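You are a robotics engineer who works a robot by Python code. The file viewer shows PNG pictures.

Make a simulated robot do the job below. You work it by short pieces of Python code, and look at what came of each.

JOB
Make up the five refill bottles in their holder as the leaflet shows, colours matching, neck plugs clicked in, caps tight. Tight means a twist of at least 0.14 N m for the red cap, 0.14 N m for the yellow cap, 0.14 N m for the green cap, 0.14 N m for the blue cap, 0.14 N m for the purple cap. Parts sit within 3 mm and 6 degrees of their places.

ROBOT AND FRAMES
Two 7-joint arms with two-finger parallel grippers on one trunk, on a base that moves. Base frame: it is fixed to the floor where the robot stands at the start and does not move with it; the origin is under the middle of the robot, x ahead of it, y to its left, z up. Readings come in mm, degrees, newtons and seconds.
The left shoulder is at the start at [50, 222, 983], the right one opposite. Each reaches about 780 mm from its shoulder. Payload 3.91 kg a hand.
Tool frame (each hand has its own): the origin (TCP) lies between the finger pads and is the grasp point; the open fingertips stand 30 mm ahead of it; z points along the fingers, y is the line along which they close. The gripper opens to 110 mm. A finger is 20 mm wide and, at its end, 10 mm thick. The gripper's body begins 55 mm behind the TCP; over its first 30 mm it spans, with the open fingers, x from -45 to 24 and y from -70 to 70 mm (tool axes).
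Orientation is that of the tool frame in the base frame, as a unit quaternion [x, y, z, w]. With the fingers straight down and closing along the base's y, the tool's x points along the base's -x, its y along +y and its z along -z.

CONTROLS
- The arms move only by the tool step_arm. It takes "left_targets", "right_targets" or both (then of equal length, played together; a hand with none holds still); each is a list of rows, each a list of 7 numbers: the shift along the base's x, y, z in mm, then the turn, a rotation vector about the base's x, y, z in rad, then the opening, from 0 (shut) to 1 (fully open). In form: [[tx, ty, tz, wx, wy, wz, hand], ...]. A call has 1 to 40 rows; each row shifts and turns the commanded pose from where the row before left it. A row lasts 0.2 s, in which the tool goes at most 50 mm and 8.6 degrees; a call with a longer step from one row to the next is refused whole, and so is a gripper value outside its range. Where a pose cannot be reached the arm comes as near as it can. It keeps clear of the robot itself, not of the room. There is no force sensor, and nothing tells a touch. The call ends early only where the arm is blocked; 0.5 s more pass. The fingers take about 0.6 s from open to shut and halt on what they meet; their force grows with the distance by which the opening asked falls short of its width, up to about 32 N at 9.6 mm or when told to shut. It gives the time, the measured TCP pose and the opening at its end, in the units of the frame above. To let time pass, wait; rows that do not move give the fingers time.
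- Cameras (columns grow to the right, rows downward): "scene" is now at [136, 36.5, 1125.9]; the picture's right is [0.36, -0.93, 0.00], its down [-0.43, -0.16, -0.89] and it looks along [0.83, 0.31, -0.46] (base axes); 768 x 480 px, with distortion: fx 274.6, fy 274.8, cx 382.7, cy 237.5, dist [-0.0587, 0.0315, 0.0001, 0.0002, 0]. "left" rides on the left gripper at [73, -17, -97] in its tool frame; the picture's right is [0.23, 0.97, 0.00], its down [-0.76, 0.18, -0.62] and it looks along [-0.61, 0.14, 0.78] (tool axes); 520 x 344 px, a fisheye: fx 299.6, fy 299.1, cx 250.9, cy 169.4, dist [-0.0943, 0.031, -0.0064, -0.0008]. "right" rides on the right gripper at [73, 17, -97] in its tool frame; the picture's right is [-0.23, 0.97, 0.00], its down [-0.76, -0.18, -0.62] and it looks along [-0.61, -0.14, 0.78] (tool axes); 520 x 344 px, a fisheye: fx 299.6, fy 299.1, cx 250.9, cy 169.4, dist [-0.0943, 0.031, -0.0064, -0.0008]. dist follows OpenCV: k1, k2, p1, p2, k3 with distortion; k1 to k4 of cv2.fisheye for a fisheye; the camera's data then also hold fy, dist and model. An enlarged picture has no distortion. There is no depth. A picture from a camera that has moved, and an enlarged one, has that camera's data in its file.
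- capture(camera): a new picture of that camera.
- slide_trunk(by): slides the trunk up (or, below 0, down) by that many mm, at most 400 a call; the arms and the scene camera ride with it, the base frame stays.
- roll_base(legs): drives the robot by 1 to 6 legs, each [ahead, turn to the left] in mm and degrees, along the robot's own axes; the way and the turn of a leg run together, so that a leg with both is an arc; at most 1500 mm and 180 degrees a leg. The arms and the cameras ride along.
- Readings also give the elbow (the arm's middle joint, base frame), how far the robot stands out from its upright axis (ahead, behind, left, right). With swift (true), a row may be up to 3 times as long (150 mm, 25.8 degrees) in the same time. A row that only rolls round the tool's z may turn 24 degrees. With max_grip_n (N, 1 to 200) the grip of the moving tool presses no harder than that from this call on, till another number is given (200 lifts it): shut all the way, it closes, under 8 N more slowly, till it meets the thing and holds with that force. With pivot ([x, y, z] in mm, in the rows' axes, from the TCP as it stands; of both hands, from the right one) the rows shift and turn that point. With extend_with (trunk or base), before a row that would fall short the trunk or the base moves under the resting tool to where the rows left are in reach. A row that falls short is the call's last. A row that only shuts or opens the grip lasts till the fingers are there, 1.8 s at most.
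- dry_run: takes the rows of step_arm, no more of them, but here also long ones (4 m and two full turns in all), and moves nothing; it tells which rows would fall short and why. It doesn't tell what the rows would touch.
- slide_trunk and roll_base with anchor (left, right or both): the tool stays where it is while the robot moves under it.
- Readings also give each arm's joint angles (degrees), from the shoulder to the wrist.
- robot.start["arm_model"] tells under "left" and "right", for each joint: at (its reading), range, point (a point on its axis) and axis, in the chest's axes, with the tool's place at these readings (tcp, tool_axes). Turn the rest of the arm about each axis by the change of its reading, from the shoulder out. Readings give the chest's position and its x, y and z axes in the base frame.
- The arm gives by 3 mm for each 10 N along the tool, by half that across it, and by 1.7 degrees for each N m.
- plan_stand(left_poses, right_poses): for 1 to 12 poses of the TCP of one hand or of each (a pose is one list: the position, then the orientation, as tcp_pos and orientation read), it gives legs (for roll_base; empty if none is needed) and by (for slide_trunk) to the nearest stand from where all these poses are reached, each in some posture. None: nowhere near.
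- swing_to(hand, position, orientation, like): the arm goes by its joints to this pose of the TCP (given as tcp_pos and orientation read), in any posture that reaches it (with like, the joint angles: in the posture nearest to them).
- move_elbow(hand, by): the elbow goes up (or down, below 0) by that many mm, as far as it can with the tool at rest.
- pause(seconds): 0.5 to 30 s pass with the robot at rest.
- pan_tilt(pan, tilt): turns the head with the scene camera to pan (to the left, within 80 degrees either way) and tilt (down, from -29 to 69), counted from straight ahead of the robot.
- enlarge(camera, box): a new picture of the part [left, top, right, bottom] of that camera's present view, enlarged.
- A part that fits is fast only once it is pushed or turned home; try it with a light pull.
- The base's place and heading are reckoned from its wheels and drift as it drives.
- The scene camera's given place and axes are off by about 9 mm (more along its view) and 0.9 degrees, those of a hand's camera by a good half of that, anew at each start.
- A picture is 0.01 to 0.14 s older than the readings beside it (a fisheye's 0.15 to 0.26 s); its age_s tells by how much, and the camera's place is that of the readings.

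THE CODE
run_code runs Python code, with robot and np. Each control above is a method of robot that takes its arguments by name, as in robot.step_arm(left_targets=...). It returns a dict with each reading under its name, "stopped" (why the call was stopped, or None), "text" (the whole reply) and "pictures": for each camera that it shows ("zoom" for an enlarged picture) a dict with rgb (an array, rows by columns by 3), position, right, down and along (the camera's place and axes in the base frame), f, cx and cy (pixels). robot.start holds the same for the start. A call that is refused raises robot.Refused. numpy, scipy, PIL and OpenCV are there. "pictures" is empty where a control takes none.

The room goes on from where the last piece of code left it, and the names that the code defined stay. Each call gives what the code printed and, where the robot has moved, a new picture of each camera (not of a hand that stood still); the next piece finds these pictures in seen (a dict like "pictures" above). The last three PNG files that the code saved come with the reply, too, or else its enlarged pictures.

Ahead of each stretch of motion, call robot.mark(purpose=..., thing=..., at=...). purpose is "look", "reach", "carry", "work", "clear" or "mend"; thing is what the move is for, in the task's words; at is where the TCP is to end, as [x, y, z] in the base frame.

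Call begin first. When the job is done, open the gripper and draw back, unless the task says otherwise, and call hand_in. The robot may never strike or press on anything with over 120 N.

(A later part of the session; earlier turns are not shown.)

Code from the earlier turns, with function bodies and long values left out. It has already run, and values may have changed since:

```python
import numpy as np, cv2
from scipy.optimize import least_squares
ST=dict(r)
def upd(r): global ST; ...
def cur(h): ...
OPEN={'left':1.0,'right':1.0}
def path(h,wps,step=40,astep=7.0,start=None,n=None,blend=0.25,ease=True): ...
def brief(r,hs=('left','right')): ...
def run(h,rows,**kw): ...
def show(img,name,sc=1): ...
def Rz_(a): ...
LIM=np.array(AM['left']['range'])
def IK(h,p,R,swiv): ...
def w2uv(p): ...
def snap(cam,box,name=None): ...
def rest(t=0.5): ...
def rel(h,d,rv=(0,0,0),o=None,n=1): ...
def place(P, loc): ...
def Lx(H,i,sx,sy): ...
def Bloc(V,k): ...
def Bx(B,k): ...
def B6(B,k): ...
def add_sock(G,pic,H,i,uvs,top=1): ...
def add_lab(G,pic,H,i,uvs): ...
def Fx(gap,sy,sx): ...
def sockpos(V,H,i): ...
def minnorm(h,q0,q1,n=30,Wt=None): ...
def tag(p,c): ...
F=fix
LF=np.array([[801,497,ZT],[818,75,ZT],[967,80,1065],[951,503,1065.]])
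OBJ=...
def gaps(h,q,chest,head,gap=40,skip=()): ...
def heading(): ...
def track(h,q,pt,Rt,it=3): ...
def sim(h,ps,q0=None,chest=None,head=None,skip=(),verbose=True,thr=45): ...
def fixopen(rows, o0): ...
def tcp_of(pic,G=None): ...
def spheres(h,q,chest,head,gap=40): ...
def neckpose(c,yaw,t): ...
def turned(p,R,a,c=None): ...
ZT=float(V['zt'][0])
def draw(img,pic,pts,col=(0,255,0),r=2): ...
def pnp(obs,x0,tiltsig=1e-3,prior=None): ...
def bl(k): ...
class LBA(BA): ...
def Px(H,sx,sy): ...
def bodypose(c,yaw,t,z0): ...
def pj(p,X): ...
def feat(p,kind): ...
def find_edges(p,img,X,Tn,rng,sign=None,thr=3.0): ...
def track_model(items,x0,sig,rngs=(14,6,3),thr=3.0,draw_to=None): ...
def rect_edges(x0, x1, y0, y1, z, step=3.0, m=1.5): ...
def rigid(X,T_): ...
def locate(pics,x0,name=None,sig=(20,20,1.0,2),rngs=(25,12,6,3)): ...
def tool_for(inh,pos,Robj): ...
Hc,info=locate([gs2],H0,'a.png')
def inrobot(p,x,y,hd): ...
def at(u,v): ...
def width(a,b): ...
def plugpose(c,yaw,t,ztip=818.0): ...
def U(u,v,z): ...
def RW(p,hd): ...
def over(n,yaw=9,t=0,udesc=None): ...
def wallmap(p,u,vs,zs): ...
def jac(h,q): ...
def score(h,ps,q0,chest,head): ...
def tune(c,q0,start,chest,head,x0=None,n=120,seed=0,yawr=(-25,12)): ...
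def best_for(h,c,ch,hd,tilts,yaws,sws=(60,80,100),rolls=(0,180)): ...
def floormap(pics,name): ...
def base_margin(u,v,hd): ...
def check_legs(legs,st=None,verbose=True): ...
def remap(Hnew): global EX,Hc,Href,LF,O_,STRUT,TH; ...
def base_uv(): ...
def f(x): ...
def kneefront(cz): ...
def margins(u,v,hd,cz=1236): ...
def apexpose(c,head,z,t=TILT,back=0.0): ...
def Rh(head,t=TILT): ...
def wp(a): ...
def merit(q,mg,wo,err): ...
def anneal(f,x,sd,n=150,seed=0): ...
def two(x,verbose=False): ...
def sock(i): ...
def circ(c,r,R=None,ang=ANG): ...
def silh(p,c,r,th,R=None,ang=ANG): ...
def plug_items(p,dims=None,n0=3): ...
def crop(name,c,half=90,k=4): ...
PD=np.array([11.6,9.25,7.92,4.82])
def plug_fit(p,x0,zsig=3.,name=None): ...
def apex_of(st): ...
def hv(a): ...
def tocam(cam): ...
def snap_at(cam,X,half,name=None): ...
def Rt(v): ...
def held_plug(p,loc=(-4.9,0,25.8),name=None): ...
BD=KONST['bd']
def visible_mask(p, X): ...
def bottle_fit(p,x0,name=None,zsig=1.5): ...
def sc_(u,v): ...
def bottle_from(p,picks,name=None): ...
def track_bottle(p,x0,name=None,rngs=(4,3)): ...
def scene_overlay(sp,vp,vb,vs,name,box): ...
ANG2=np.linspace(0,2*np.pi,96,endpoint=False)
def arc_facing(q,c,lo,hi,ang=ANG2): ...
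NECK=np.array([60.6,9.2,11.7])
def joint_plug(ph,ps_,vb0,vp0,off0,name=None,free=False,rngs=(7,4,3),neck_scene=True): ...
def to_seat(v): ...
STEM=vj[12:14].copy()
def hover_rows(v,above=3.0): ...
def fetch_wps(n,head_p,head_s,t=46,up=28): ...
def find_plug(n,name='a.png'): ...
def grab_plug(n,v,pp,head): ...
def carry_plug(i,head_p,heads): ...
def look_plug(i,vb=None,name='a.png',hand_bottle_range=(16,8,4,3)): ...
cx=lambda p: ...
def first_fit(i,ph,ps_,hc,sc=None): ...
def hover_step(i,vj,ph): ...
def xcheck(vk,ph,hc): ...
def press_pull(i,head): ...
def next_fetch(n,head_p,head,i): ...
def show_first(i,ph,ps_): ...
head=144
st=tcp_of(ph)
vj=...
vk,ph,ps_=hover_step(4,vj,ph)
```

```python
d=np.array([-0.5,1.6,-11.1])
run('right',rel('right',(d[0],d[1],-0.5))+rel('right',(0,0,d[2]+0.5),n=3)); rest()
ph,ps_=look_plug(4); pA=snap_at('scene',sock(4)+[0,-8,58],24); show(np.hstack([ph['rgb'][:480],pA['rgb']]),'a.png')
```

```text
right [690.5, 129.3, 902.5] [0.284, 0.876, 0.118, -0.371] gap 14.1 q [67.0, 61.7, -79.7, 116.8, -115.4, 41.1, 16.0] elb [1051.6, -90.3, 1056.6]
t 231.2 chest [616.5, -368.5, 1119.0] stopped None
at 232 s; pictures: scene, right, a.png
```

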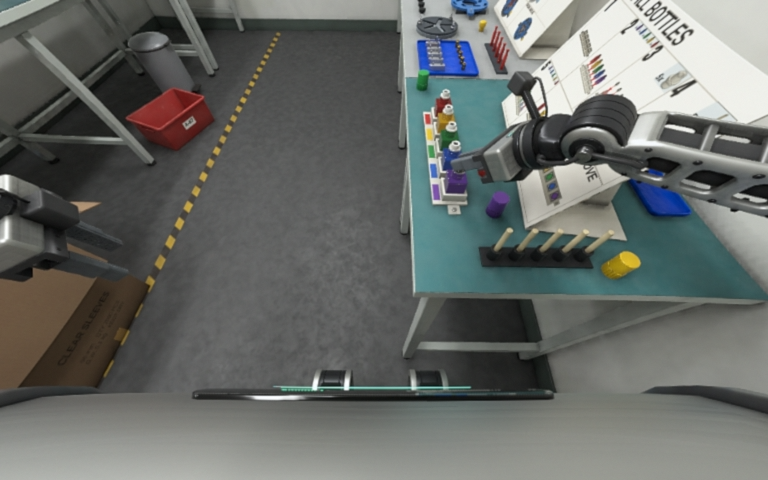

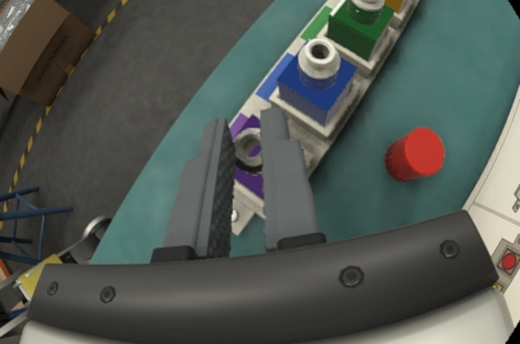

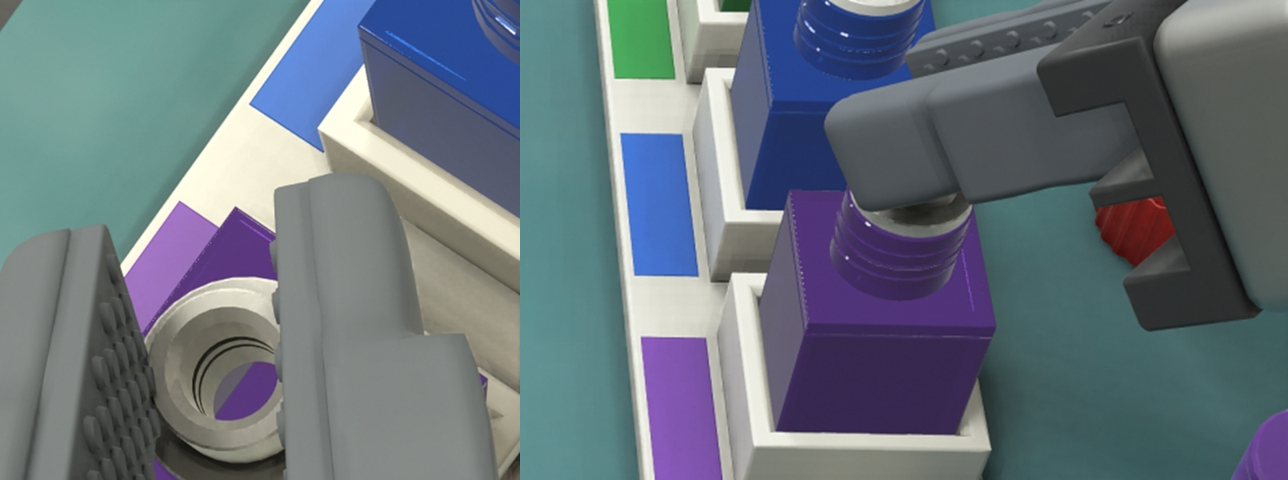

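```python
press_pull(4,head)
```

```text
right [690.0, 129.3, 902.0] [0.283, 0.875, 0.12, -0.373] gap 14.1 q [66.7, 61.5, -79.6, 116.7, -115.8, 40.8, 16.0] elb [1052.0, -90.7, 1060.7]
t 232.6 chest [618.3, -368.1, 1119.3] stopped None
right [689.7, 128.3, 903.2] [0.285, 0.877, 0.117, -0.37] gap 14.1 q [67.1, 61.7, -79.4, 116.9, -114.7, 41.7, 15.8] elb [1053.4, -92.0, 1061.8]
t 233.5 chest [617.6, -367.5, 1117.6] stopped None
at 234 s; pictures: scene, a.png, b.png
```

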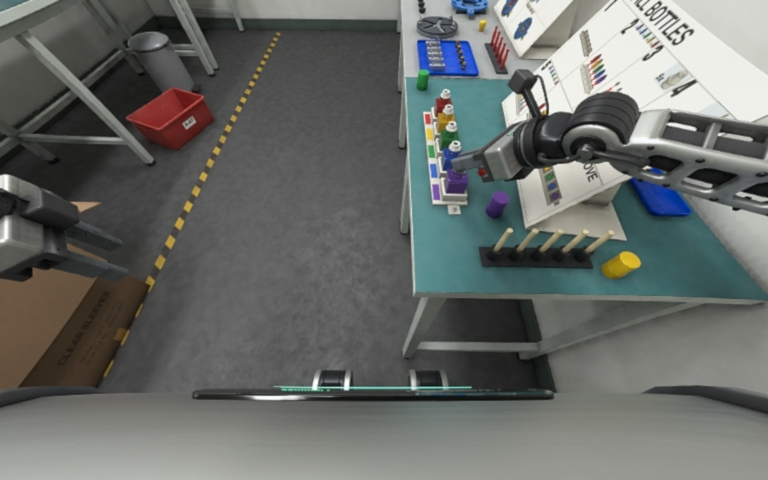

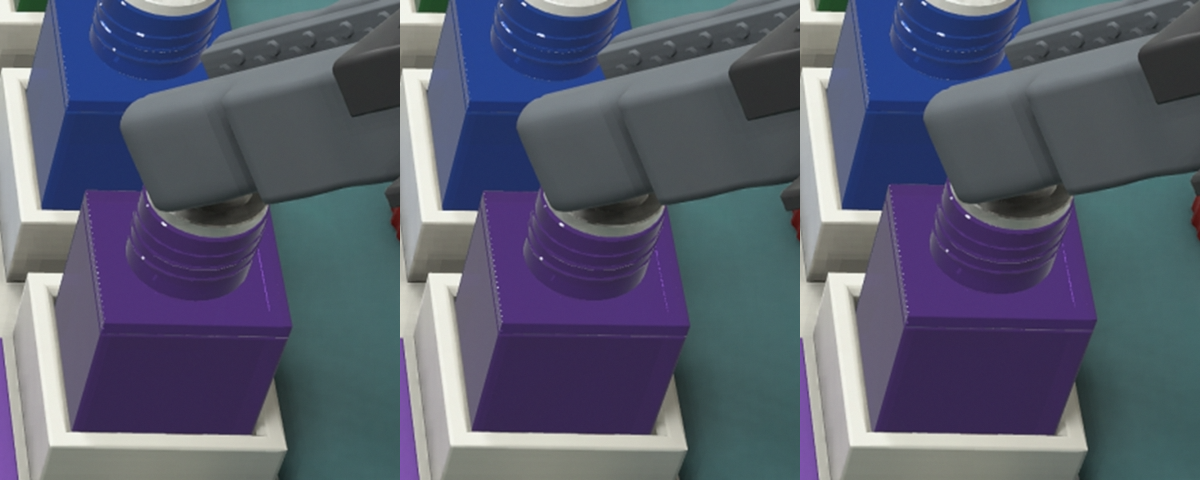

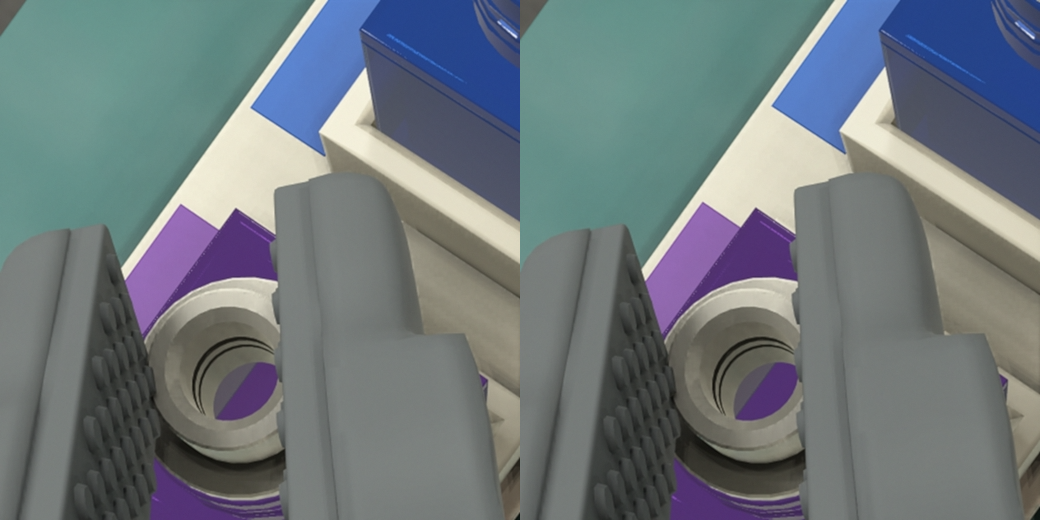

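```python
OBJ['sock4'][3]=880
pw=snap('scene',[470,205,630,305],'a.png')
pl=snap('scene',[590,80,750,180],'b.png')
print({k:np.round(v,1) for k,v in OBJ.items()})
print({k:np.round(w2uv(v),0) for k,v in OBJ.items()})
print(LF, pw['position'])
```

```text
{'redcap': array([745.7, 209.7,  17. , 842.4]), 'purcap': array([760.1, 100.7,  17. , 842.4]), 'grncap': array([575.4, 528.3,  17. , 842.4]), 'yelcap': array([963.9,   5.2,  17. , 842.4]), 'blucap': array([1045.1,  565.4,   17. ,  842.4]), 'wick0': array([754.9,  -3.7,  10. , 890.4]), 'wick1': array([792.4,   2.5,  10. , 890.4]), 'wick2': array([831.1,   7.5,  10. , 890.4]), 'wick3': array([870. ,  15. ,  10. , 890.4]), 'wick4': array([909.6,  21.3,  10. , 890.4]), 'sock0': array([637.4, 378.3,  20. , 880. ]), 'sock1': array([646.9, 317.1,  20. , 880. ]), 'sock2': array([656.4, 256. ,  20. , 880. ]), 'sock3': array([665.9, 194.8,  20. , 880. ]), 'sock4': array([675.4, 133.6,  20. , 880. ]), 'pin0': array([776.2, 815.5,  15. , 875.4]), 'pin1': array([798.4, 650.3,  15. , 875.4])}
{'redcap': array([167., -60.]), 'purcap': array([ 164., -170.]), 'grncap': array([ 49., 281.]), 'yelcap': array([ 350., -296.]), 'blucap': array([518., 244.]), 'wick0': array([ 142., -272.]), 'wick1': array([ 180., -272.]), 'wick2': array([ 219., -273.]), 'wick3': array([ 259., -272.]), 'wick4': array([ 299., -272.]), 'sock0': array([ 86., 123.]), 'sock1': array([86., 62.]), 'sock2': array([86., -0.]), 'sock3': array([ 86., -62.]), 'sock4': array([  85., -124.]), 'pin0': array([292., 533.]), 'pin1': array([288., 367.])}
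[[ 801.5   490.42  800.4 ]
 [ 820.99   68.53  800.4 ]
 [ 969.96   74.41 1065.  ]
 [ 951.46  497.31 1065.  ]] [ 597.7 -252.8 1212.4]
at 234 s; pictures: a.png, b.png
```

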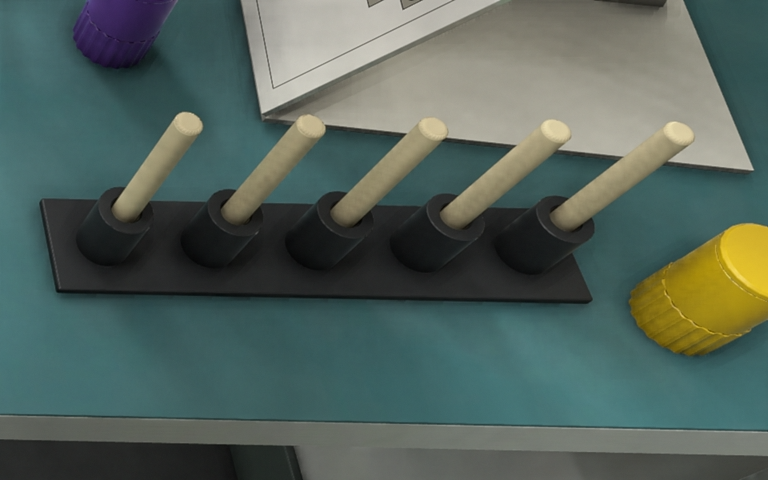

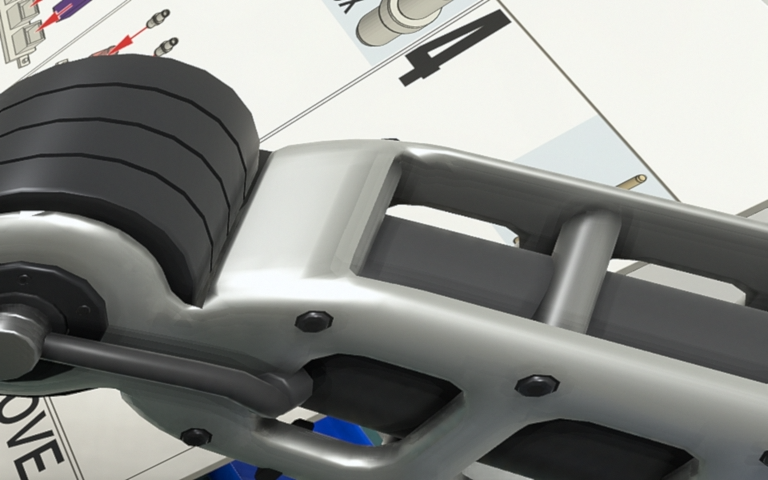

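```python
import os
names=['zl','zr','z1','z2','z3','za','zb','zc','zTL','zTR','sz','sl']
ims=[cv2.resize(globals()[k]['rgb'],(384,240),interpolation=cv2.INTER_AREA) for k in names]
for im,k in zip(ims,names): cv2.putText(im,k,(5,20),0,.7,(255,0,255),2)
show(np.vstack([np.hstack(ims[i:i+4]) for i in (0,4,8)]),'a.png')
```

```text
at 234 s; pictures: a.png
```

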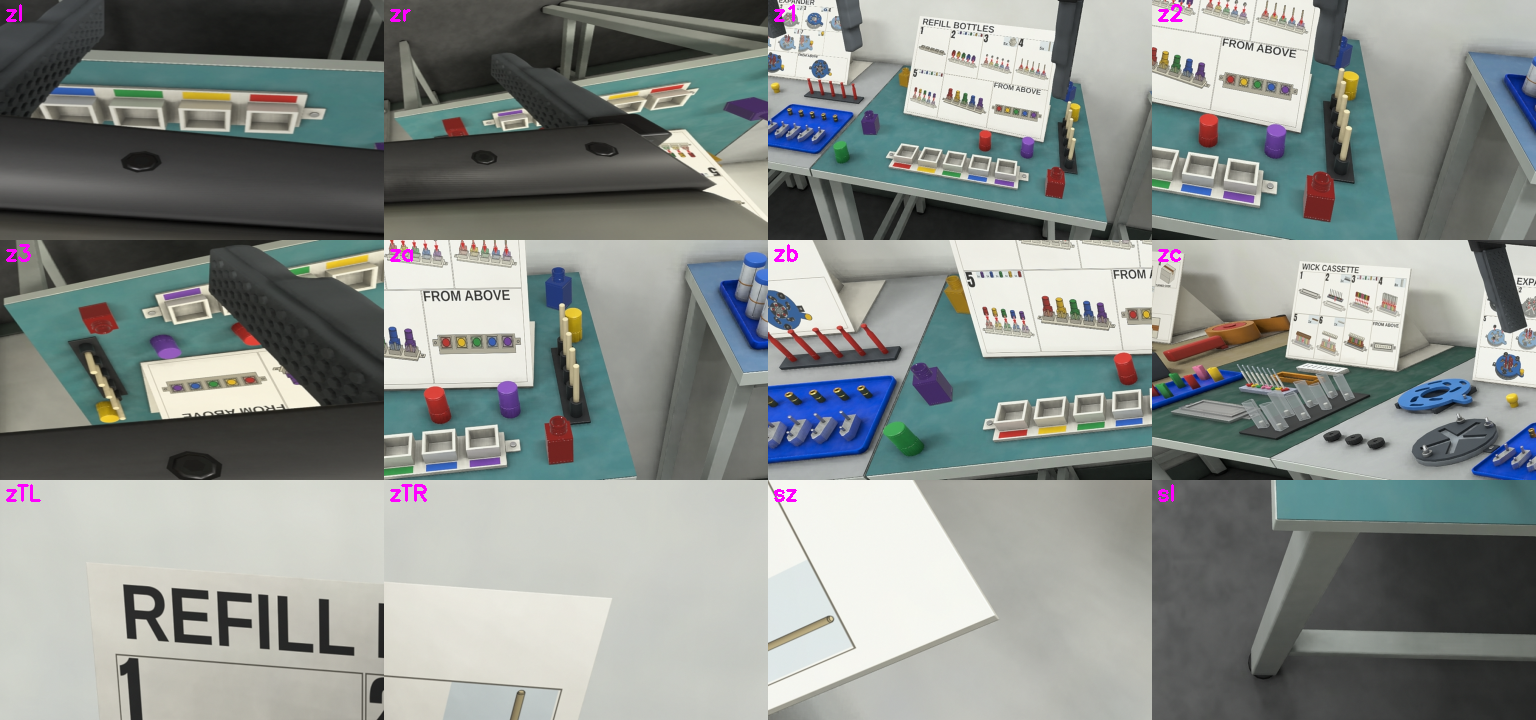

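```python
q=F(pw)
tops=np.array([(187.5,123.5),(311,126.5),(433,129),(555.5,131.5),(679,133.5)])
im=cv2.resize(pw['rgb'][90:310,60:330],None,fx=4,fy=4,interpolation=cv2.INTER_CUBIC)
im=np.clip((im/255.)**0.6*255,0,255).astype(np.uint8); show(im,'a.png')
im=cv2.resize(pw['rgb'][100:320,460:730],None,fx=4,fy=4,interpolation=cv2.INTER_CUBIC)
im=np.clip((im/255.)**0.6*255,0,255).astype(np.uint8); show(im,'b.png')
```

```text
at 234 s; pictures: a.png, b.png
```

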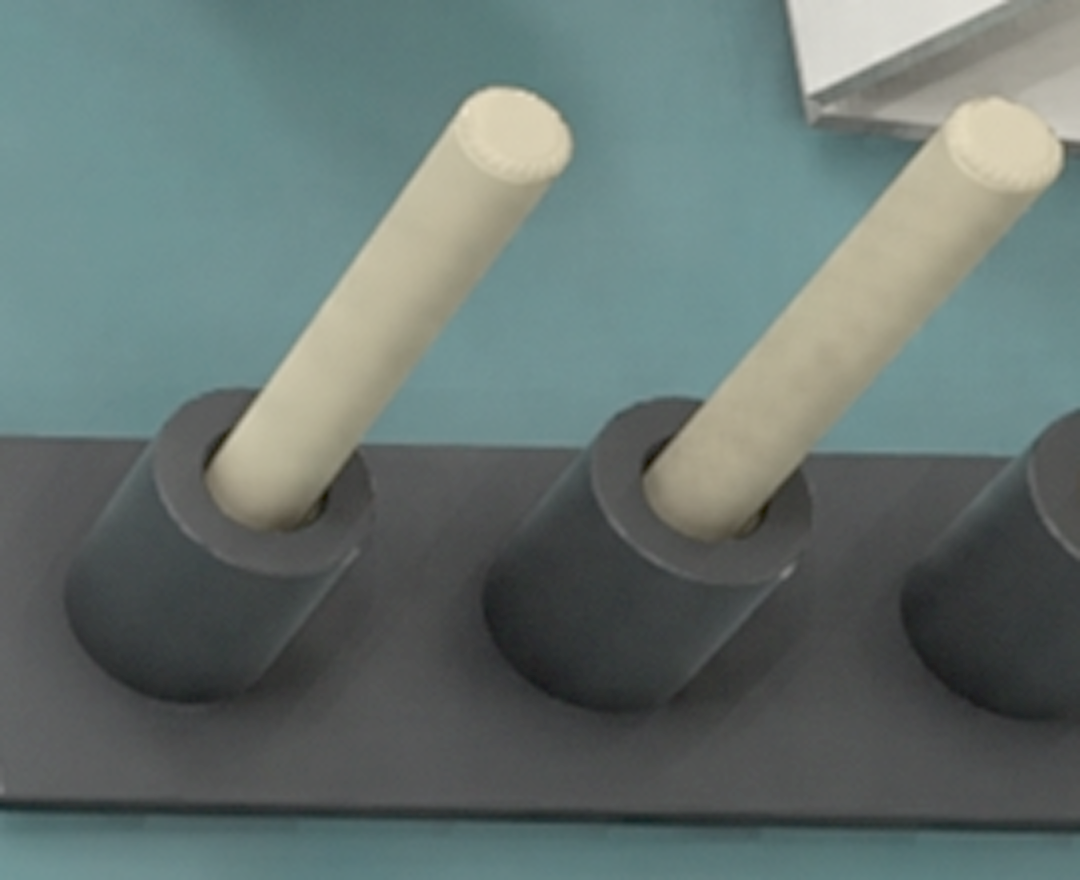

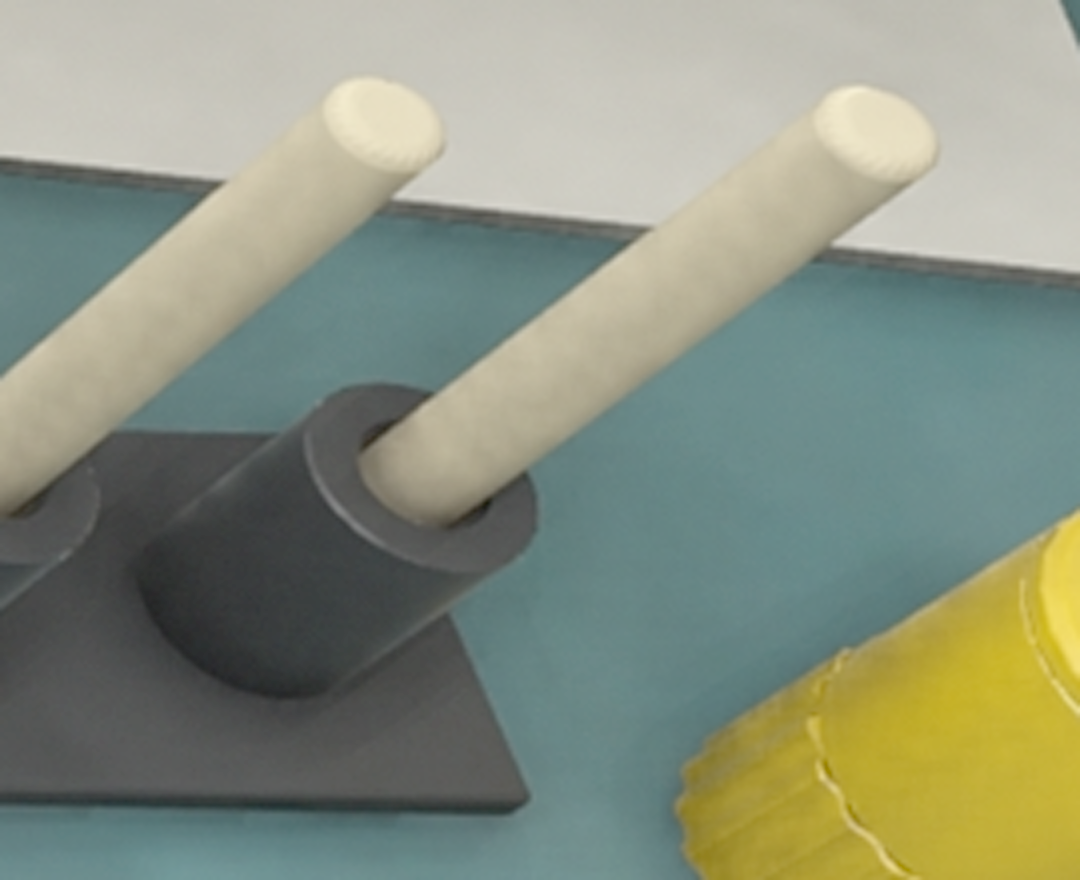

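```python
ZP=ZT+3.0
def rack_c(v,i): return np.r_[v[0]+np.cos(np.radians(v[2]))*v[3]*(i-2),v[1]+np.sin(np.radians(v[2]))*v[3]*(i-2)]
st_=np.array([(126,210.5),(235.5,213),(345,214),(455.5,216.5),(565,219)]); sb=np.array([(103.5,242),(208,244.5),None or (312.5,247),(417,249),(521,251)])
def f(v):
    e=[]
    for i in range(5):
        c=rack_c(v,i); e+=list(pj(q,np.r_[c,v[5]])[0]-tops[i])+list(pj(q,np.r_[c,v[4]])[0]-st_[i])+list((pj(q,np.r_[c,ZP])[0]-sb[i])*.5)
    return e
s=least_squares(f,[831,8,9,39,830,887]); print(s.x,np.abs(s.fun).max())
def cyl_sides(q,c,axis,r,ss):
    c=np.array(c,float); d=q['position']-c; d-=axis*(d@axis); D=np.linalg.norm(d); d/=D; e=np.cross(axis,d); k=r/D
    X=[c+r*(d*k+sg*e*np.sqrt(1-k*k))+axis*s_ for sg in (1,-1) for s_ in ss]
    T=[axis*sg for sg in (1,-1) for s_ in ss]
    return np.array(X),np.array(T)
EZ=np.array([0,0,1.])
x0=np.r_[s.x,4.3,9.4]
it=[]
for i in range(5):
    c0=np.r_[rack_c(x0,i),850]
    it+=[(q,'chroma',lambda v,i=i: cyl_sides(q,np.r_[rack_c(v,i),v[5]],EZ,v[6],-np.arange(3,52,3.)),None),
         (q,'chroma',lambda v,i=i,a=arc_facing(q,c0,100,180): circ(np.r_[rack_c(v,i),v[5]-.7],v[6]-.1,None,a),None),
         (q,'lum',lambda v,i=i,a=arc_facing(q,c0,0,130)[::2]: circ(np.r_[rack_c(v,i),v[4]],v[7],None,a),None),
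         (q,'lum',lambda v,i=i,a=arc_facing(q,c0,0,70)[::2]: circ(np.r_[rack_c(v,i),ZP],v[7],None,a),None)]
vr,info=track_model(it,x0,[3,3,1,1,3,3,1,1],rngs=(5,3,3),draw_to='a.png',thr=1.5); print(vr,info)
print([np.round(w2uv(rack_c(vr,i)),1) for i in range(5)])
```

```text
[830.79  11.16   8.72  39.77 829.88 886.8 ] 0.7670878676522079
[830.53  11.09   8.69  39.75 830.11 888.14   4.57   9.92] n=645 inl=625 rms=0.31
[array([ 139.7, -269.1]), array([ 179.5, -269.3]), array([ 219.2, -269.6]), array([ 259. , -269.8]), array([ 298.7, -270. ])]
at 234 s; pictures: a.png
```

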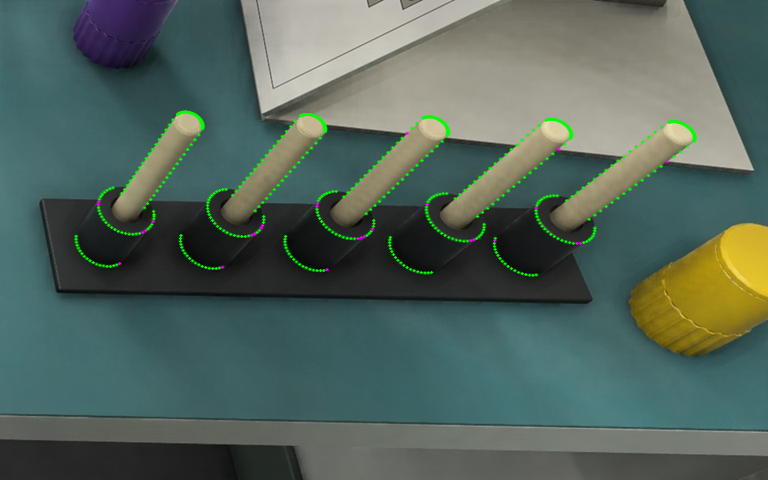

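```python
WK={i:np.r_[rack_c(vr,i),vr[5]] for i in range(5)}; WR=4.5; WL=83.0
for i in range(5): OBJ['wick%d'%i]=[WK[i][0],WK[i][1],5,888.5]
print(LIM.T)
q0=np.array(ST['right_joint angles'],float); p0,R0=cur('right')
OPEN0=OPEN['right']; OPEN['right']=0.28
for k in (0,2,4):
  for hd in (120,135,150,165,180):
    pg,Rg=apexpose(WK[k],hd,879,46)
    w=[(p0+[0,0,30],),(pg+[0,0,30],Rg),(pg,),(pg+[0,0,40],),(pg+[-20,40,100],)]
    print(k,hd,end=' '); sim('right',path('right',w,step=48),skip=('wick%d'%k,'sock4'),thr=30)
OPEN['right']=OPEN0
```

```text
[[ -66.  -23. -147.    2. -164. -115. -172.]
 [ 170.  147.  147.  144.  164.  115.  172.]]
0 120 rows 9 end q [  74.   75.  -67.  150. -123.   71.   59.] swiv 96 margins [ 96.  63.  67. -13.  10.  44. 105.] err 0.0 {'wick1': (15, 5), 'sock3': (24, 0)}
0 135 rows 9 end q [  74.   82.  -67.  145. -109.   55.   34.] swiv 94 margins [ 96.  55.  66.  -8.  28.  60. 131.] err 0.0 {'wick1': (20, 5), 'sock3': (23, 0)}
0 150 rows 9 end q [ 75.  85. -69. 138. -90.  49.   4.] swiv 94 margins [ 95.  53.  66.  -0.  51.  66. 156.] err 0.0 {'wick1': (24, 5), 'sock3': (23, 0)}
0 165 rows 9 end q [ 76.  83. -70. 130. -71.  52. -23.] swiv 94 margins [ 94.  55.  67.   8.  51.  63. 139.] err 0.0 {'wick1': (28, 5), 'sock3': (23, 0)}
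0 180 rows 11 end q [ 75.  78. -69. 121. -59.  61. -44.] swiv 96 margins [ 95.  60.  68.  16.  51.  54. 117.] err 0.0 {'sock3': (23, 0)}
2 120 rows 10 end q [  68.   97.  -63.  146. -111.   52.   39.] swiv 89 margins [101.  40.  63.  -7.  24.  63. 123.] err 0.0 {'wick1': (20, 6), 'wick3': (18, 6), 'sock3': (23, 0)}
2 135 rows 10 end q [ 70. 100. -66. 139. -90.  44.   7.] swiv 88 margins [100.  38.  64.   0.  51.  71. 154.] err 0.0 {'wick1': (21, 5), 'wick3': (21, 6), 'sock3': (23, 0)}
2 150 rows 10 end q [ 72.  98. -69. 131. -69.  48. -23.] swiv 89 margins [ 98.  41.  63.   9.  51.  67. 134.] err 0.0 {'leaf': (28, 4), 'wick1': (22, 5), 'wick3': (24, 6), 'sock3': (23, 0)}
2 165 rows 10 end q [ 73.  93. -69. 122. -57.  57. -45.] swiv 91 margins [ 97.  45.  66.  16.  51.  58. 111.] err 0.0 {'leaf': (15, 5), 'wick1': (24, 5), 'wick3': (29, 6), 'sock3': (23, 0)}
2 180 rows 11 end q [ 73.  87. -68. 113. -50.  69. -60.] swiv 94 margins [97. 52. 68. 22. 51. 46. 97.] err 0.0 {'leaf': (-1, 7), 'wick1': (25, 5), 'sock3': (23, 0)}
4 120 rows 11 end q [ 64. 112. -65. 137. -91.  39.  11.] swiv 82 margins [101.  28.  61.   4.  50.  71. 150.] err 0.0 {'leaf': (-2, 9), 'wick2': (29, 5), 'wick3': (17, 7), 'sock3': (24, 0)}
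4 135 rows 11 end q [ 70. 109. -69. 128. -68.  43. -22.] swiv 85 margins [100.  30.  58.  11.  51.  71. 133.] err 0.0 {'leaf': (-4, 9), 'wick2': (28, 5), 'wick3': (20, 7), 'sock3': (24, 0)}
4 150 rows 11 end q [ 72. 105. -71. 119. -54.  53. -46.] swiv 87 margins [ 98.  35.  59.  17.  51.  62. 108.] err 0.0 {'leaf': (-15, 10), 'wick2': (28, 5), 'wick3': (23, 6), 'sock3': (24, 0)}
4 165 rows 11 end q [ 71.  99. -69. 110. -47.  65. -62.] swiv 89 margins [99. 41. 63. 21. 51. 50. 93.] err 0.0 {'leaf': (-17, 9), 'wick2': (28, 5), 'wick3': (24, 5), 'sock3': (24, 0)}
4 180 rows 11 end q [ 72.  91. -68. 101. -45.  78. -73.] swiv 92 margins [98. 48. 68. 24. 51. 37. 83.] err 0.0 {'leaf': (-24, 10), 'wick2': (29, 5), 'wick3': (23, 5), 'sock3': (24, 0)}
at 234 s; pictures: none, as the robot has not moved
```

```python
def pose_eval(h,c,hd,z,t,chz,skip,sws=(85,95),gap=30,chest=None,hh=None):
    c_=np.r_[ST['chest position'][:2],chz] if chest is None else np.array(chest,float); hh=heading() if hh is None else hh; Cm=Rz_(np.radians(hh))
    p,R=apexpose(c,hd,z,t); best=None
    for sw in sws:
        qs=[q for q in IK(h,Cm.T@(p-c_),Cm.T@R.as_matrix(),sw) if q[3]>20]
        for q in qs:
            mg=np.minimum(q-LIM[:,0],LIM[:,1]-q).min(); d=gaps(h,q,c_,hh,gap,skip)
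            s_=(round(mg),round(min(d['leaf'],d['strut'],d['wall']*1.5,99)),round(q[3]))
            if best is None or min(s_[0]*3,s_[1])>min(best[0]*3,best[1]): best=s_
    return best
import time; t0=time.time()
for chz in (1117,):
  for t in (15,25,35,46):
    print('chz',chz,'tilt',t)
    for k in (0,1,2,3,4):
        print('  wick',k,[(hd,)+tuple(np.min([pose_eval('right',WK[k],hd,z,t,chz,('wick%d'%k,),sws=(90,)) or (-99,-99,0) for z in (879,915)],0)[:2].tolist()) for hd in (105,120,135,150,165,180)])
    for i in (0,1,2,4):
        print('  sock',i,[(hd,)+tuple(np.min([pose_eval('right',sock(i),hd,z,t,chz,('sock%d'%i,),sws=(90,)) or (-99,-99,0) for z in (882,965)],0).tolist()) for hd in (104,116,128,144)])
print(time.time()-t0)
```

```text
chz 1117 tilt 15
  wick 0 [(105, 5, 92), (120, 5, 93), (135, 6, 95), (150, 8, 98), (165, 11, 96), (180, 13, 89)]
  wick 1 [(105, 5, 61), (120, 5, 61), (135, 7, 62), (150, 9, 65), (165, 12, 69), (180, 14, 74)]
  wick 2 [(105, 6, 35), (120, 7, 33), (135, 9, 32), (150, 11, 33), (165, 14, 35), (180, 17, 41)]
  wick 3 [(105, 8, 26), (120, 10, 20), (135, 12, 11), (150, 3, 8), (165, 14, 3), (180, 20, 7)]
  wick 4 [(105, 3, 7), (120, 8, 15), (135, 16, 4), (150, 1, -5), (165, 9, -11), (180, 24, -13)]
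  sock 0 [(104, -99, -99, 0), (116, -99, -99, 0), (128, -99, -99, 0), (144, -99, -99, 0)]
  sock 1 [(104, 22, 99, 24), (116, 21, 99, 23), (128, -99, -99, 0), (144, -99, -99, 0)]
  sock 2 [(104, 28, 58, 63), (116, 33, 55, 63), (128, 34, 53, 61), (144, 34, 54, 59)]
  sock 4 [(104, 27, 35, 102), (116, 30, 36, 102), (128, 24, 37, 101), (144, 34, 37, 100)]
chz 1117 tilt 25
  wick 0 [(105, -99, -99), (120, -99, -99), (135, 0, 94), (150, 4, 89), (165, 8, 89), (180, 13, 84)]
  wick 1 [(105, -99, -99), (120, -99, -99), (135, 2, 62), (150, 6, 57), (165, 10, 55), (180, 15, 60)]
  wick 2 [(105, -99, -99), (120, 1, 34), (135, 4, 33), (150, 9, 29), (165, 14, 23), (180, 18, 25)]
  wick 3 [(105, 1, 28), (120, 4, 24), (135, 8, 19), (150, 11, 9), (165, 6, 2), (180, 23, -8)]
  wick 4 [(105, 5, 9), (120, 5, 14), (135, 13, 19), (150, 18, 6), (165, 23, -7), (180, 8, -11)]
  sock 0 [(104, -99, -99, 0), (116, -99, -99, 0), (128, -99, -99, 0), (144, -99, -99, 0)]
  sock 1 [(104, 25, 74, 52), (116, 43, 68, 51), (128, 43, 66, 49), (144, 39, 73, 41)]
  sock 2 [(104, 37, 38, 77), (116, 23, 34, 77), (128, 44, 32, 75), (144, 45, 32, 70)]
  sock 4 [(104, 31, 39, 111), (116, 32, 43, 112), (128, 28, 44, 110), (144, 36, 43, 107)]
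chz 1117 tilt 35
  wick 0 [(105, -99, -99), (120, -99, -99), (135, -99, -99), (150, 1, 80), (165, 7, 75), (180, 14, 67)]
  wick 1 [(105, -99, -99), (120, -99, -99), (135, -99, -99), (150, 4, 51), (165, 10, 43), (180, 17, 38)]
  wick 2 [(105, -99, -99), (120, -99, -99), (135, 1, 34), (150, 8, 29), (165, 10, 15), (180, 21, 8)]
  wick 3 [(105, -99, -99), (120, 0, 26), (135, 6, 22), (150, 13, 18), (165, 20, 2), (180, 17, -9)]
  wick 4 [(105, 0, 24), (120, 6, 21), (135, 9, 18), (150, 19, 18), (165, 26, 7), (180, 8, -6)]
  sock 0 [(104, 33, 99, 35), (116, 31, 96, 33), (128, 23, 99, 25), (144, -99, -99, 0)]
  sock 1 [(104, 34, 46, 67), (116, 21, 39, 67), (128, 52, 36, 63), (144, 13, 39, 55)]
  sock 2 [(104, 44, 28, 88), (116, 31, 27, 88), (128, 15, 25, 85), (144, 57, 21, 79)]
  sock 4 [(104, 24, 44, 120), (116, 24, 52, 120), (128, 25, 56, 118), (144, 30, 50, 114)]
chz 1117 tilt 46
  wick 0 [(105, -99, -99), (120, -99, -99), (135, -99, -99), (150, -99, -99), (165, 7, 60), (180, 16, 38)]
  wick 1 [(105, -99, -99), (120, -99, -99), (135, -99, -99), (150, 3, 47), (165, 11, 32), (180, 20, 20)]
  wick 2 [(105, -99, -99), (120, -99, -99), (135, -99, -99), (150, 8, 31), (165, 6, 14), (180, 8, -4)]
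  wick 3 [(105, -99, -99), (120, -99, -99), (135, 6, 24), (150, 14, 19), (165, 21, 7), (180, 1, -9)]
  wick 4 [(105, -99, -99), (120, 4, 34), (135, 12, 28), (150, 21, 20), (165, 24, 10), (180, 14, 2)]
  sock 0 [(104, 33, 60, 54), (116, 45, 51, 52), (128, 44, 50, 46), (144, 24, 74, 26)]
  sock 1 [(104, 46, 29, 78), (116, 29, 25, 77), (128, 9, 21, 74), (144, 15, 17, 64)]
  sock 2 [(104, 46, 27, 96), (116, 41, 27, 96), (128, 21, 23, 93), (144, 57, 15, 85)]
  sock 4 [(104, 16, 51, 126), (116, 16, 67, 126), (128, 18, 69, 124), (144, 24, 52, 118)]
2.4730310440063477
at 234 s; pictures: none, as the robot has not moved
```

```python
for chz in (1180,1232):
  for t in (46,):
    print('chz',chz,'tilt',t)
    for k in (0,1,2,3,4):
        print('  wick',k,[(hd,)+tuple(np.min([pose_eval('right',WK[k],hd,z,t,chz,('wick%d'%k,),sws=(80,)) or (-99,-99,0) for z in (879,915)],0)[:2].tolist()) for hd in (105,120,135,150,165,180)])
    for i in (0,1,2,3,4):
        print('  sock',i,[(hd,)+tuple(np.min([pose_eval('right',sock(i),hd,z,t,chz,('sock%d'%i,),sws=(80,)) or (-99,-99,0) for z in (882,965)],0).tolist()) for hd in (104,116,128,144)])
```

```text
chz 1180 tilt 46
  wick 0 [(105, -99, -99), (120, -99, -99), (135, -99, -99), (150, 3, 72), (165, 11, 60), (180, 19, 38)]
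  wick 1 [(105, -99, -99), (120, -99, -99), (135, -99, -99), (150, 7, 47), (165, 15, 32), (180, 23, 20)]
  wick 2 [(105, -99, -99), (120, -99, -99), (135, 4, 35), (150, 6, 31), (165, 8, 14), (180, 5, -4)]
  wick 3 [(105, -99, -99), (120, 2, 28), (135, 9, 24), (150, 13, 19), (165, 7, 7), (180, 19, -9)]
  wick 4 [(105, 1, 39), (120, 8, 34), (135, 16, 28), (150, 16, 20), (165, 10, 10), (180, 20, 2)]
  sock 0 [(104, 39, 96, 47), (116, 42, 86, 46), (128, 37, 86, 39), (144, -99, -99, 0)]
  sock 1 [(104, 43, 61, 73), (116, 37, 54, 72), (128, 45, 48, 69), (144, 26, 46, 58)]
  sock 2 [(104, 41, 54, 92), (116, 42, 49, 92), (128, 28, 44, 89), (144, 43, 35, 81)]
  sock 3 [(104, 31, 57, 107), (116, 31, 58, 107), (128, 34, 55, 105), (144, 40, 40, 98)]
  sock 4 [(104, 17, 66, 121), (116, 17, 74, 121), (128, 19, 74, 119), (144, 22, 59, 113)]
chz 1232 tilt 46
  wick 0 [(105, -99, -99), (120, -99, -99), (135, 3, 89), (150, 9, 72), (165, 17, 60), (180, 24, 38)]
  wick 1 [(105, -99, -99), (120, 1, 63), (135, 6, 62), (150, 13, 47), (165, 20, 32), (180, 28, 20)]
  wick 2 [(105, -99, -99), (120, 4, 38), (135, 1, 35), (150, 5, 31), (165, 18, 14), (180, 33, -4)]
  wick 3 [(105, 2, 34), (120, 0, 28), (135, 5, 24), (150, 5, 19), (165, 10, 7), (180, 38, -9)]
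  wick 4 [(105, 2, 39), (120, 1, 34), (135, 3, 28), (150, 9, 20), (165, 7, 10), (180, 32, 2)]
  sock 0 [(104, 34, 99, 37), (116, 33, 99, 35), (128, 22, 99, 24), (144, -99, -99, 0)]
  sock 1 [(104, 43, 85, 67), (116, 40, 76, 66), (128, 45, 70, 62), (144, 36, 68, 50)]
  sock 2 [(104, 41, 74, 86), (116, 42, 67, 86), (128, 36, 60, 83), (144, 44, 51, 75)]
  sock 3 [(104, 34, 74, 102), (116, 34, 71, 102), (128, 37, 65, 99), (144, 42, 49, 93)]
  sock 4 [(104, 20, 80, 115), (116, 20, 83, 115), (128, 22, 80, 113), (144, 26, 64, 107)]
at 234 s; pictures: none, as the robot has not moved
```

```python
robot.mark(purpose='clear',thing='neck plug',at=list(map(float,cur('right')[0]+[0,0,82])))
run('right',rel('right',(0,0,-3.0))+rel('right',(0,0,0),o=0.28))
r=upd(robot.slide_trunk(by=85)); brief(r); rest(); brief(ST)
ch=np.array(ST['chest position'],float)
sA=snap_at('scene',Hc[:3]+[0,0,20],70)
Hn,info=locate([sA],Hc,'a.png'); print(Hn,info,Hc)
pw2=snap_at('scene',WK[2]-[0,0,40],48)
```

```text
right [689.9, 129.6, 901.4] [0.285, 0.876, 0.117, -0.371] gap 31.2 q [66.8, 61.6, -79.4, 116.7, -115.1, 41.2, 15.8] elb [1050.9, -92.2, 1060.8]
t 234.7 chest [617.7, -367.6, 1117.7] stopped None
left [174.9, -150.7, 983.3] [-0.38, 0.921, 0.036, 0.08] gap 49.4 q [62.9, 104.6, -73.7, 126.1, 94.9, -69.5, -34.1] elb [109.5, -453.1, 1229.4]
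right [690.3, 129.5, 985.3] [0.286, 0.877, 0.116, -0.37] gap 31.2 q [68.8, 61.9, -81.4, 116.8, -114.6, 40.8, 16.2] elb [1055.1, -90.3, 1146.4]
t 236.3 chest [616.8, -367.1, 1201.0] stopped None
left [174.6, -149.9, 983.1] [-0.38, 0.921, 0.037, 0.08] gap 49.4 q [63.0, 104.6, -73.6, 126.1, 94.9, -69.6, -34.1] elb [109.5, -453.1, 1229.4]
right [690.7, 129.4, 984.4] [0.286, 0.876, 0.117, -0.369] gap 31.2 q [68.9, 61.9, -81.4, 116.9, -114.5, 40.8, 16.2] elb [1055.1, -90.3, 1146.4]
t 236.8 chest [616.9, -367.3, 1201.0] stopped None
[656.12 257.93 805.71   8.81] n=180 inl=180 rms=0.34 [656.07 257.39 806.2    8.81]
at 237 s; pictures: scene, right, left, a.png
```

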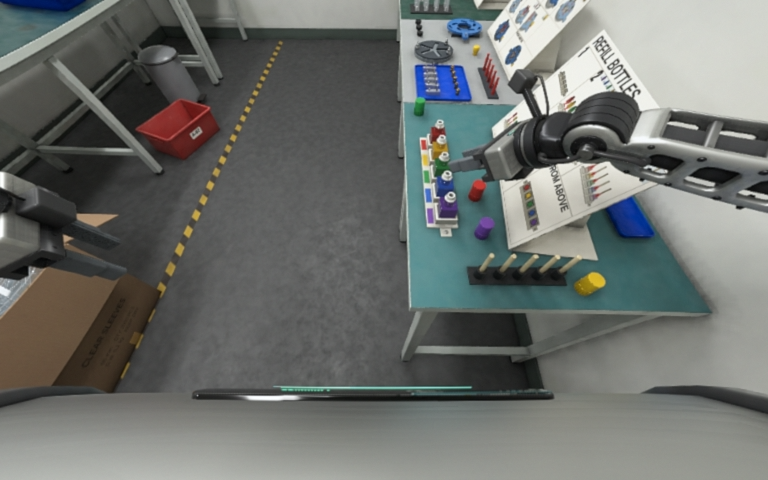

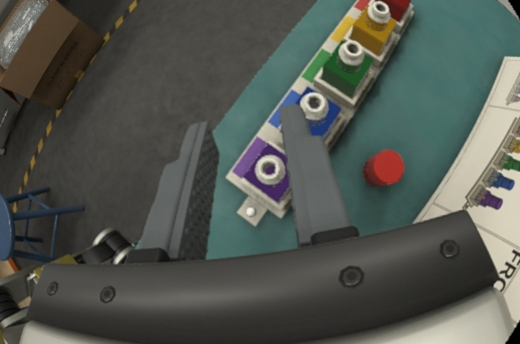

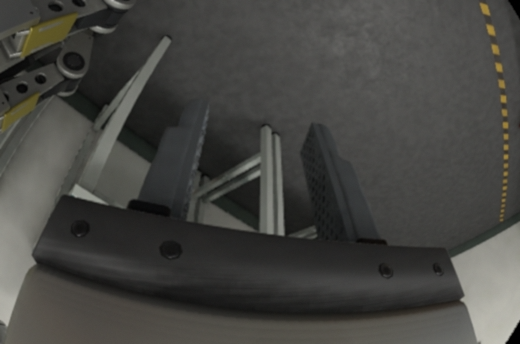

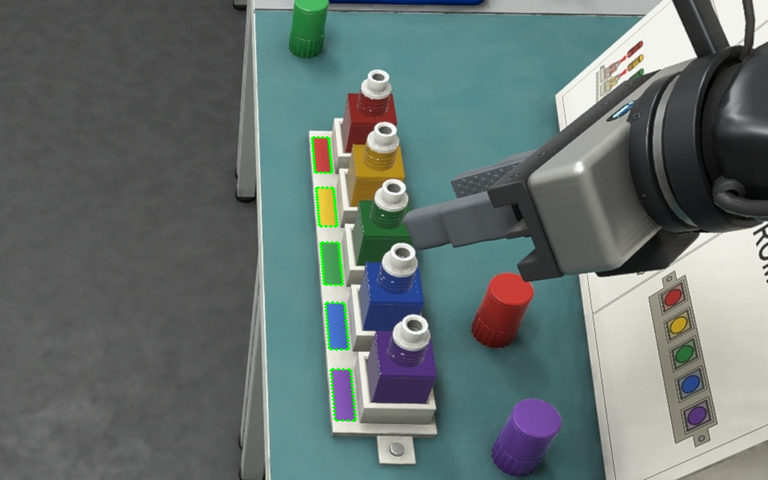

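```python
print(PD,STEM,NECK,BD)
def rack_items(q,x0,ks):
    it=[]
    for i in range(5):
        c0=np.r_[rack_c(x0,i),850]
        if i in ks:
            it+=[(q,'chroma',lambda v,i=i: cyl_sides(q,np.r_[rack_c(v,i),v[5]],EZ,v[6],-np.arange(3,52,3.)),None),
             (q,'chroma',lambda v,i=i,a=arc_facing(q,c0,100,180): circ(np.r_[rack_c(v,i),v[5]-.7],v[6]-.1,None,a),None)]
        it+=[(q,'lum',lambda v,i=i,a=arc_facing(q,c0,0,130)[::2]: circ(np.r_[rack_c(v,i),v[4]],v[7],None,a),None),
         (q,'lum',lambda v,i=i,a=arc_facing(q,c0,0,70)[::2]: circ(np.r_[rack_c(v,i),ZP],v[7],None,a),None)]
    return it
q2=F(pw2); vr2,info=track_model(rack_items(q2,vr,range(5)),vr,[3,3,1,1,3,3,1,1],rngs=(7,4,3),draw_to='a.png',thr=1.5); print(vr2,info)
def plug_top_items(q,x0,g=lambda v:v[:3],mask=None,bottle_yaw=None):
    mk=(lambda X: np.ones(len(X),bool)) if mask is None else mask
    c=g(x0); its=[]
    def add(kind,fn,ang,sg=None):
        a=ang[mk(fn(c,ang)[0])]
        if len(a)>1: its.append((q,kind,lambda v: fn(g(v),a),sg))
    add('lum',lambda c,a: circ(c-[0,0,1.2],PD[3],None,a),ANG2[::2])
    add('lum',lambda c,a: circ(c,PD[2],None,a),ANG2[::2])
    add('chroma',lambda c,a: silh(q,c-[0,0,PD[1]],PD[0]-.08,2.0,None,a),ANG2[::1])
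    return its
PT={}
for i in range(5):
    p=snap_at('scene',sock(i)+[0,0,62],22); q=F(p); x0=sock(i)+[1,1,72.3]
    v,info=track_model(plug_top_items(q,x0),x0,[3,3,.05],rngs=(9,5,3),draw_to='b.png' if i==0 else 'c.png',thr=2); PT[i]=v; print(i,v,v-sock(i),info)
```

```text
[11.6   9.25  7.92  4.82] [ 8.24 20.91] [61.17  8.96 11.7 ] [35.85 44.65 59.81]
[830.32  11.1    8.69  39.77 830.15 888.29   4.59   9.89] n=641 inl=618 rms=0.28
0 [638.28 381.44 878.51] [ 1.14  1.92 72.31] n=177 inl=135 rms=0.51
1 [647.22 319.88 878.51] [ 0.62  1.43 72.31] n=174 inl=139 rms=0.59
2 [656.71 259.11 878.51] [ 0.63  1.73 72.31] n=177 inl=144 rms=0.58
3 [665.77 197.9  878.51] [ 0.23  1.58 72.31] n=177 inl=148 rms=0.58
4 [676.01 136.32 878.51] [ 1.01  1.06 72.31] n=180 inl=157 rms=0.55
at 237 s; pictures: a.png, b.png, c.png
```

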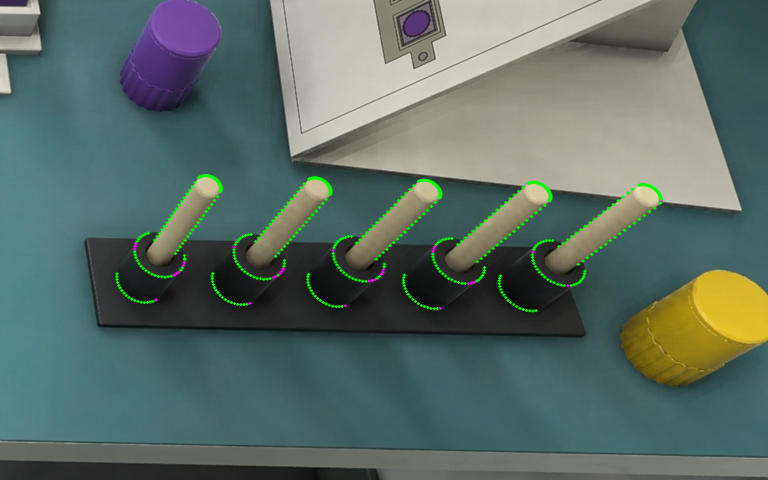

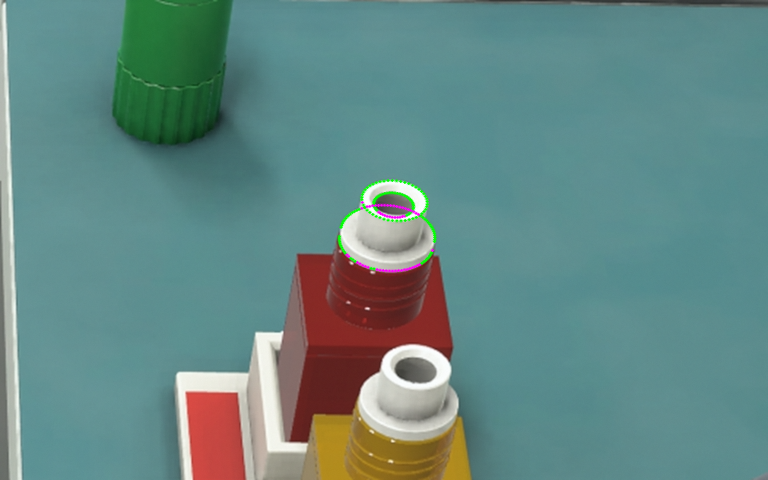

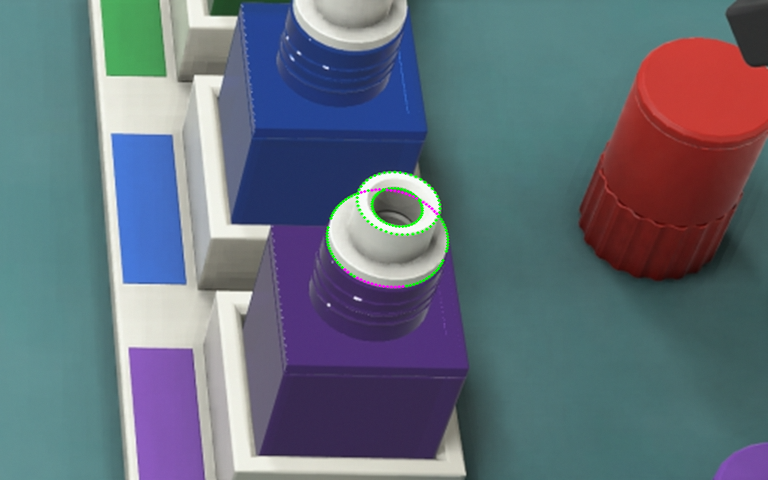

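```python
WK={i:np.r_[rack_c(vr2,i),888.2] for i in range(5)}; DEP=8.5; HANG=WL-DEP
def wfetch(k,hd,p0,hd0,up=26):
    pg,Rg=apexpose(WK[k],hd,WK[k][2]-DEP,46); a=apex_of((p0,Rh(hd0,46)))
    w=[]
    if a[2]<905: w.append((p0-hv(hd0)*4+[0,0,28],))
    if a[1]>150 or k>1:
        mid=np.r_[max(a[0]+30,700) if k<2 else 735,25 if k>1 else 60,935]; w.append(apexpose(mid,hd0+(hd-hd0)*.75,mid[2],46))
    w.append((pg+[0,0,up],Rg))
    return w,pg,Rg
def wcarry(k,i,p0,hd0,hd,back=12,above=9):
    gp,Rp=apexpose(PT[i],hd,PT[i][2]+HANG,46); a=apex_of((p0,Rh(hd0,46)))
    w=[(p0+[0,0,36],)]
    mid=np.r_[min(a[0]-40,745),a[1]+20 if k<2 else 12,0]; w.append(apexpose(mid,hd0+(hd-hd0)*.2,WK[k][2]+HANG+(8 if k else 0),46))
    w.append((gp-hv(hd)*back+[0,0,above],Rp))
    return w,gp,Rp
plan={0:(168,112),1:(160,116),2:(146,124),3:(138,130),4:(130,140)}
q=np.array(ST['right_joint angles'],float); st=cur('right'); hd0=144; OPEN0=OPEN['right']; gone=[]
for k,(hp,hs) in plan.items():
    OPEN['right']=0.28; gone.append('wick%d'%k)
    w,pg,Rg=wfetch(k,hp,st[0],hd0); print(k,'fetch',end=' ')
    q,mg,wo,err=sim('right',path('right',w+[(pg,)],step=48,start=st),q0=q,skip=tuple(gone)+('sock%d'%(k-1),),thr=32)
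    OPEN['right']=0.08
    w,gp,Rp=wcarry(k,k,pg,hp,hs); print(k,'carry',end=' ')
    q,mg,wo,err=sim('right',path('right',w+[(gp,),(gp-[0,0,71],)],step=48,start=(pg,Rg)),q0=q,skip=tuple(gone)+('sock%d'%k,),thr=32)
    st=(gp-[0,0,71],Rp); hd0=hs
OPEN['right']=OPEN0
```

```text
0 fetch rows 6 end q [ 56.  83. -91. 125. -79.  25. -47.] swiv 75 margins [102.  62.  56.  16.  50.  76. 125.] err 0.0 {'wick1': (15, 5)}
0 carry rows 13 end q [  70.   16.  -80.   42. -124.   35.   24.] swiv 101 margins [ 95.  39.  56.   7.  39.  68. 126.] err 0.0 {'wick1': (23, 0), 'sock1': (29, 12)}
1 fetch rows 12 end q [ 59.  90. -96. 126. -75.  20. -50.] swiv 70 margins [ 99.  41.  51.  13.  35.  73. 122.] err 0.0 {'wick2': (13, 11)}
1 carry rows 12 end q [  67.   30.  -82.   70. -134.   39.   39.] swiv 98 margins [ 96.  53.  52.   6.  30.  66. 123.] err 0.0 {'wick2': (22, 0), 'sock0': (31, 11), 'sock2': (29, 11)}
2 fetch rows 12 end q [ 49.  96. -90. 128. -91.  11. -28.] swiv 64 margins [101.  49.  57.   4.  21.  70. 128.] err 0.1 {'wick3': (10, 11)}
2 carry rows 12 end q [  62.   41.  -79.   87. -136.   40.   35.] swiv 99 margins [101.  48.  58.   1.  28.  65. 137.] err 0.1 {'wick3': (20, 0), 'sock1': (29, 11), 'sock3': (28, 11)}
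3 fetch rows 11 end q [  13.  102.  -61.  127. -107.   -1.   -6.] swiv 51 margins [ 66.  40.  65.   2.  17.  69. 126.] err 4.9 {'leaf': (19, 9), 'wick4': (9, 10)}
3 carry rows 11 end q [  54.   49.  -74.  102. -138.   42.   32.] swiv 101 margins [ 71.  39.  71.  -3.  26.  64. 133.] err 0.8 {'leaf': (30, 0), 'wick4': (19, 0), 'sock2': (28, 10), 'sock4': (28, 10)}
4 fetch rows 11 end q [  37.  104.  -85.  125. -151.   -0.   40.] swiv 52 margins [ 97.  40.  62.   0.  11.  67. 120.] err 0.0 {'leaf': (20, 8), 'sock4': (31, 0)}
4 carry rows 11 end q [  40.   55.  -61.  113. -132.   43.   17.] swiv 105 margins [ 93.  37.  67.  -5.  14.  64. 125.] err 0.0 {'leaf': (28, 1), 'sock3': (26, 10)}
at 237 s; pictures: none, as the robot has not moved
```

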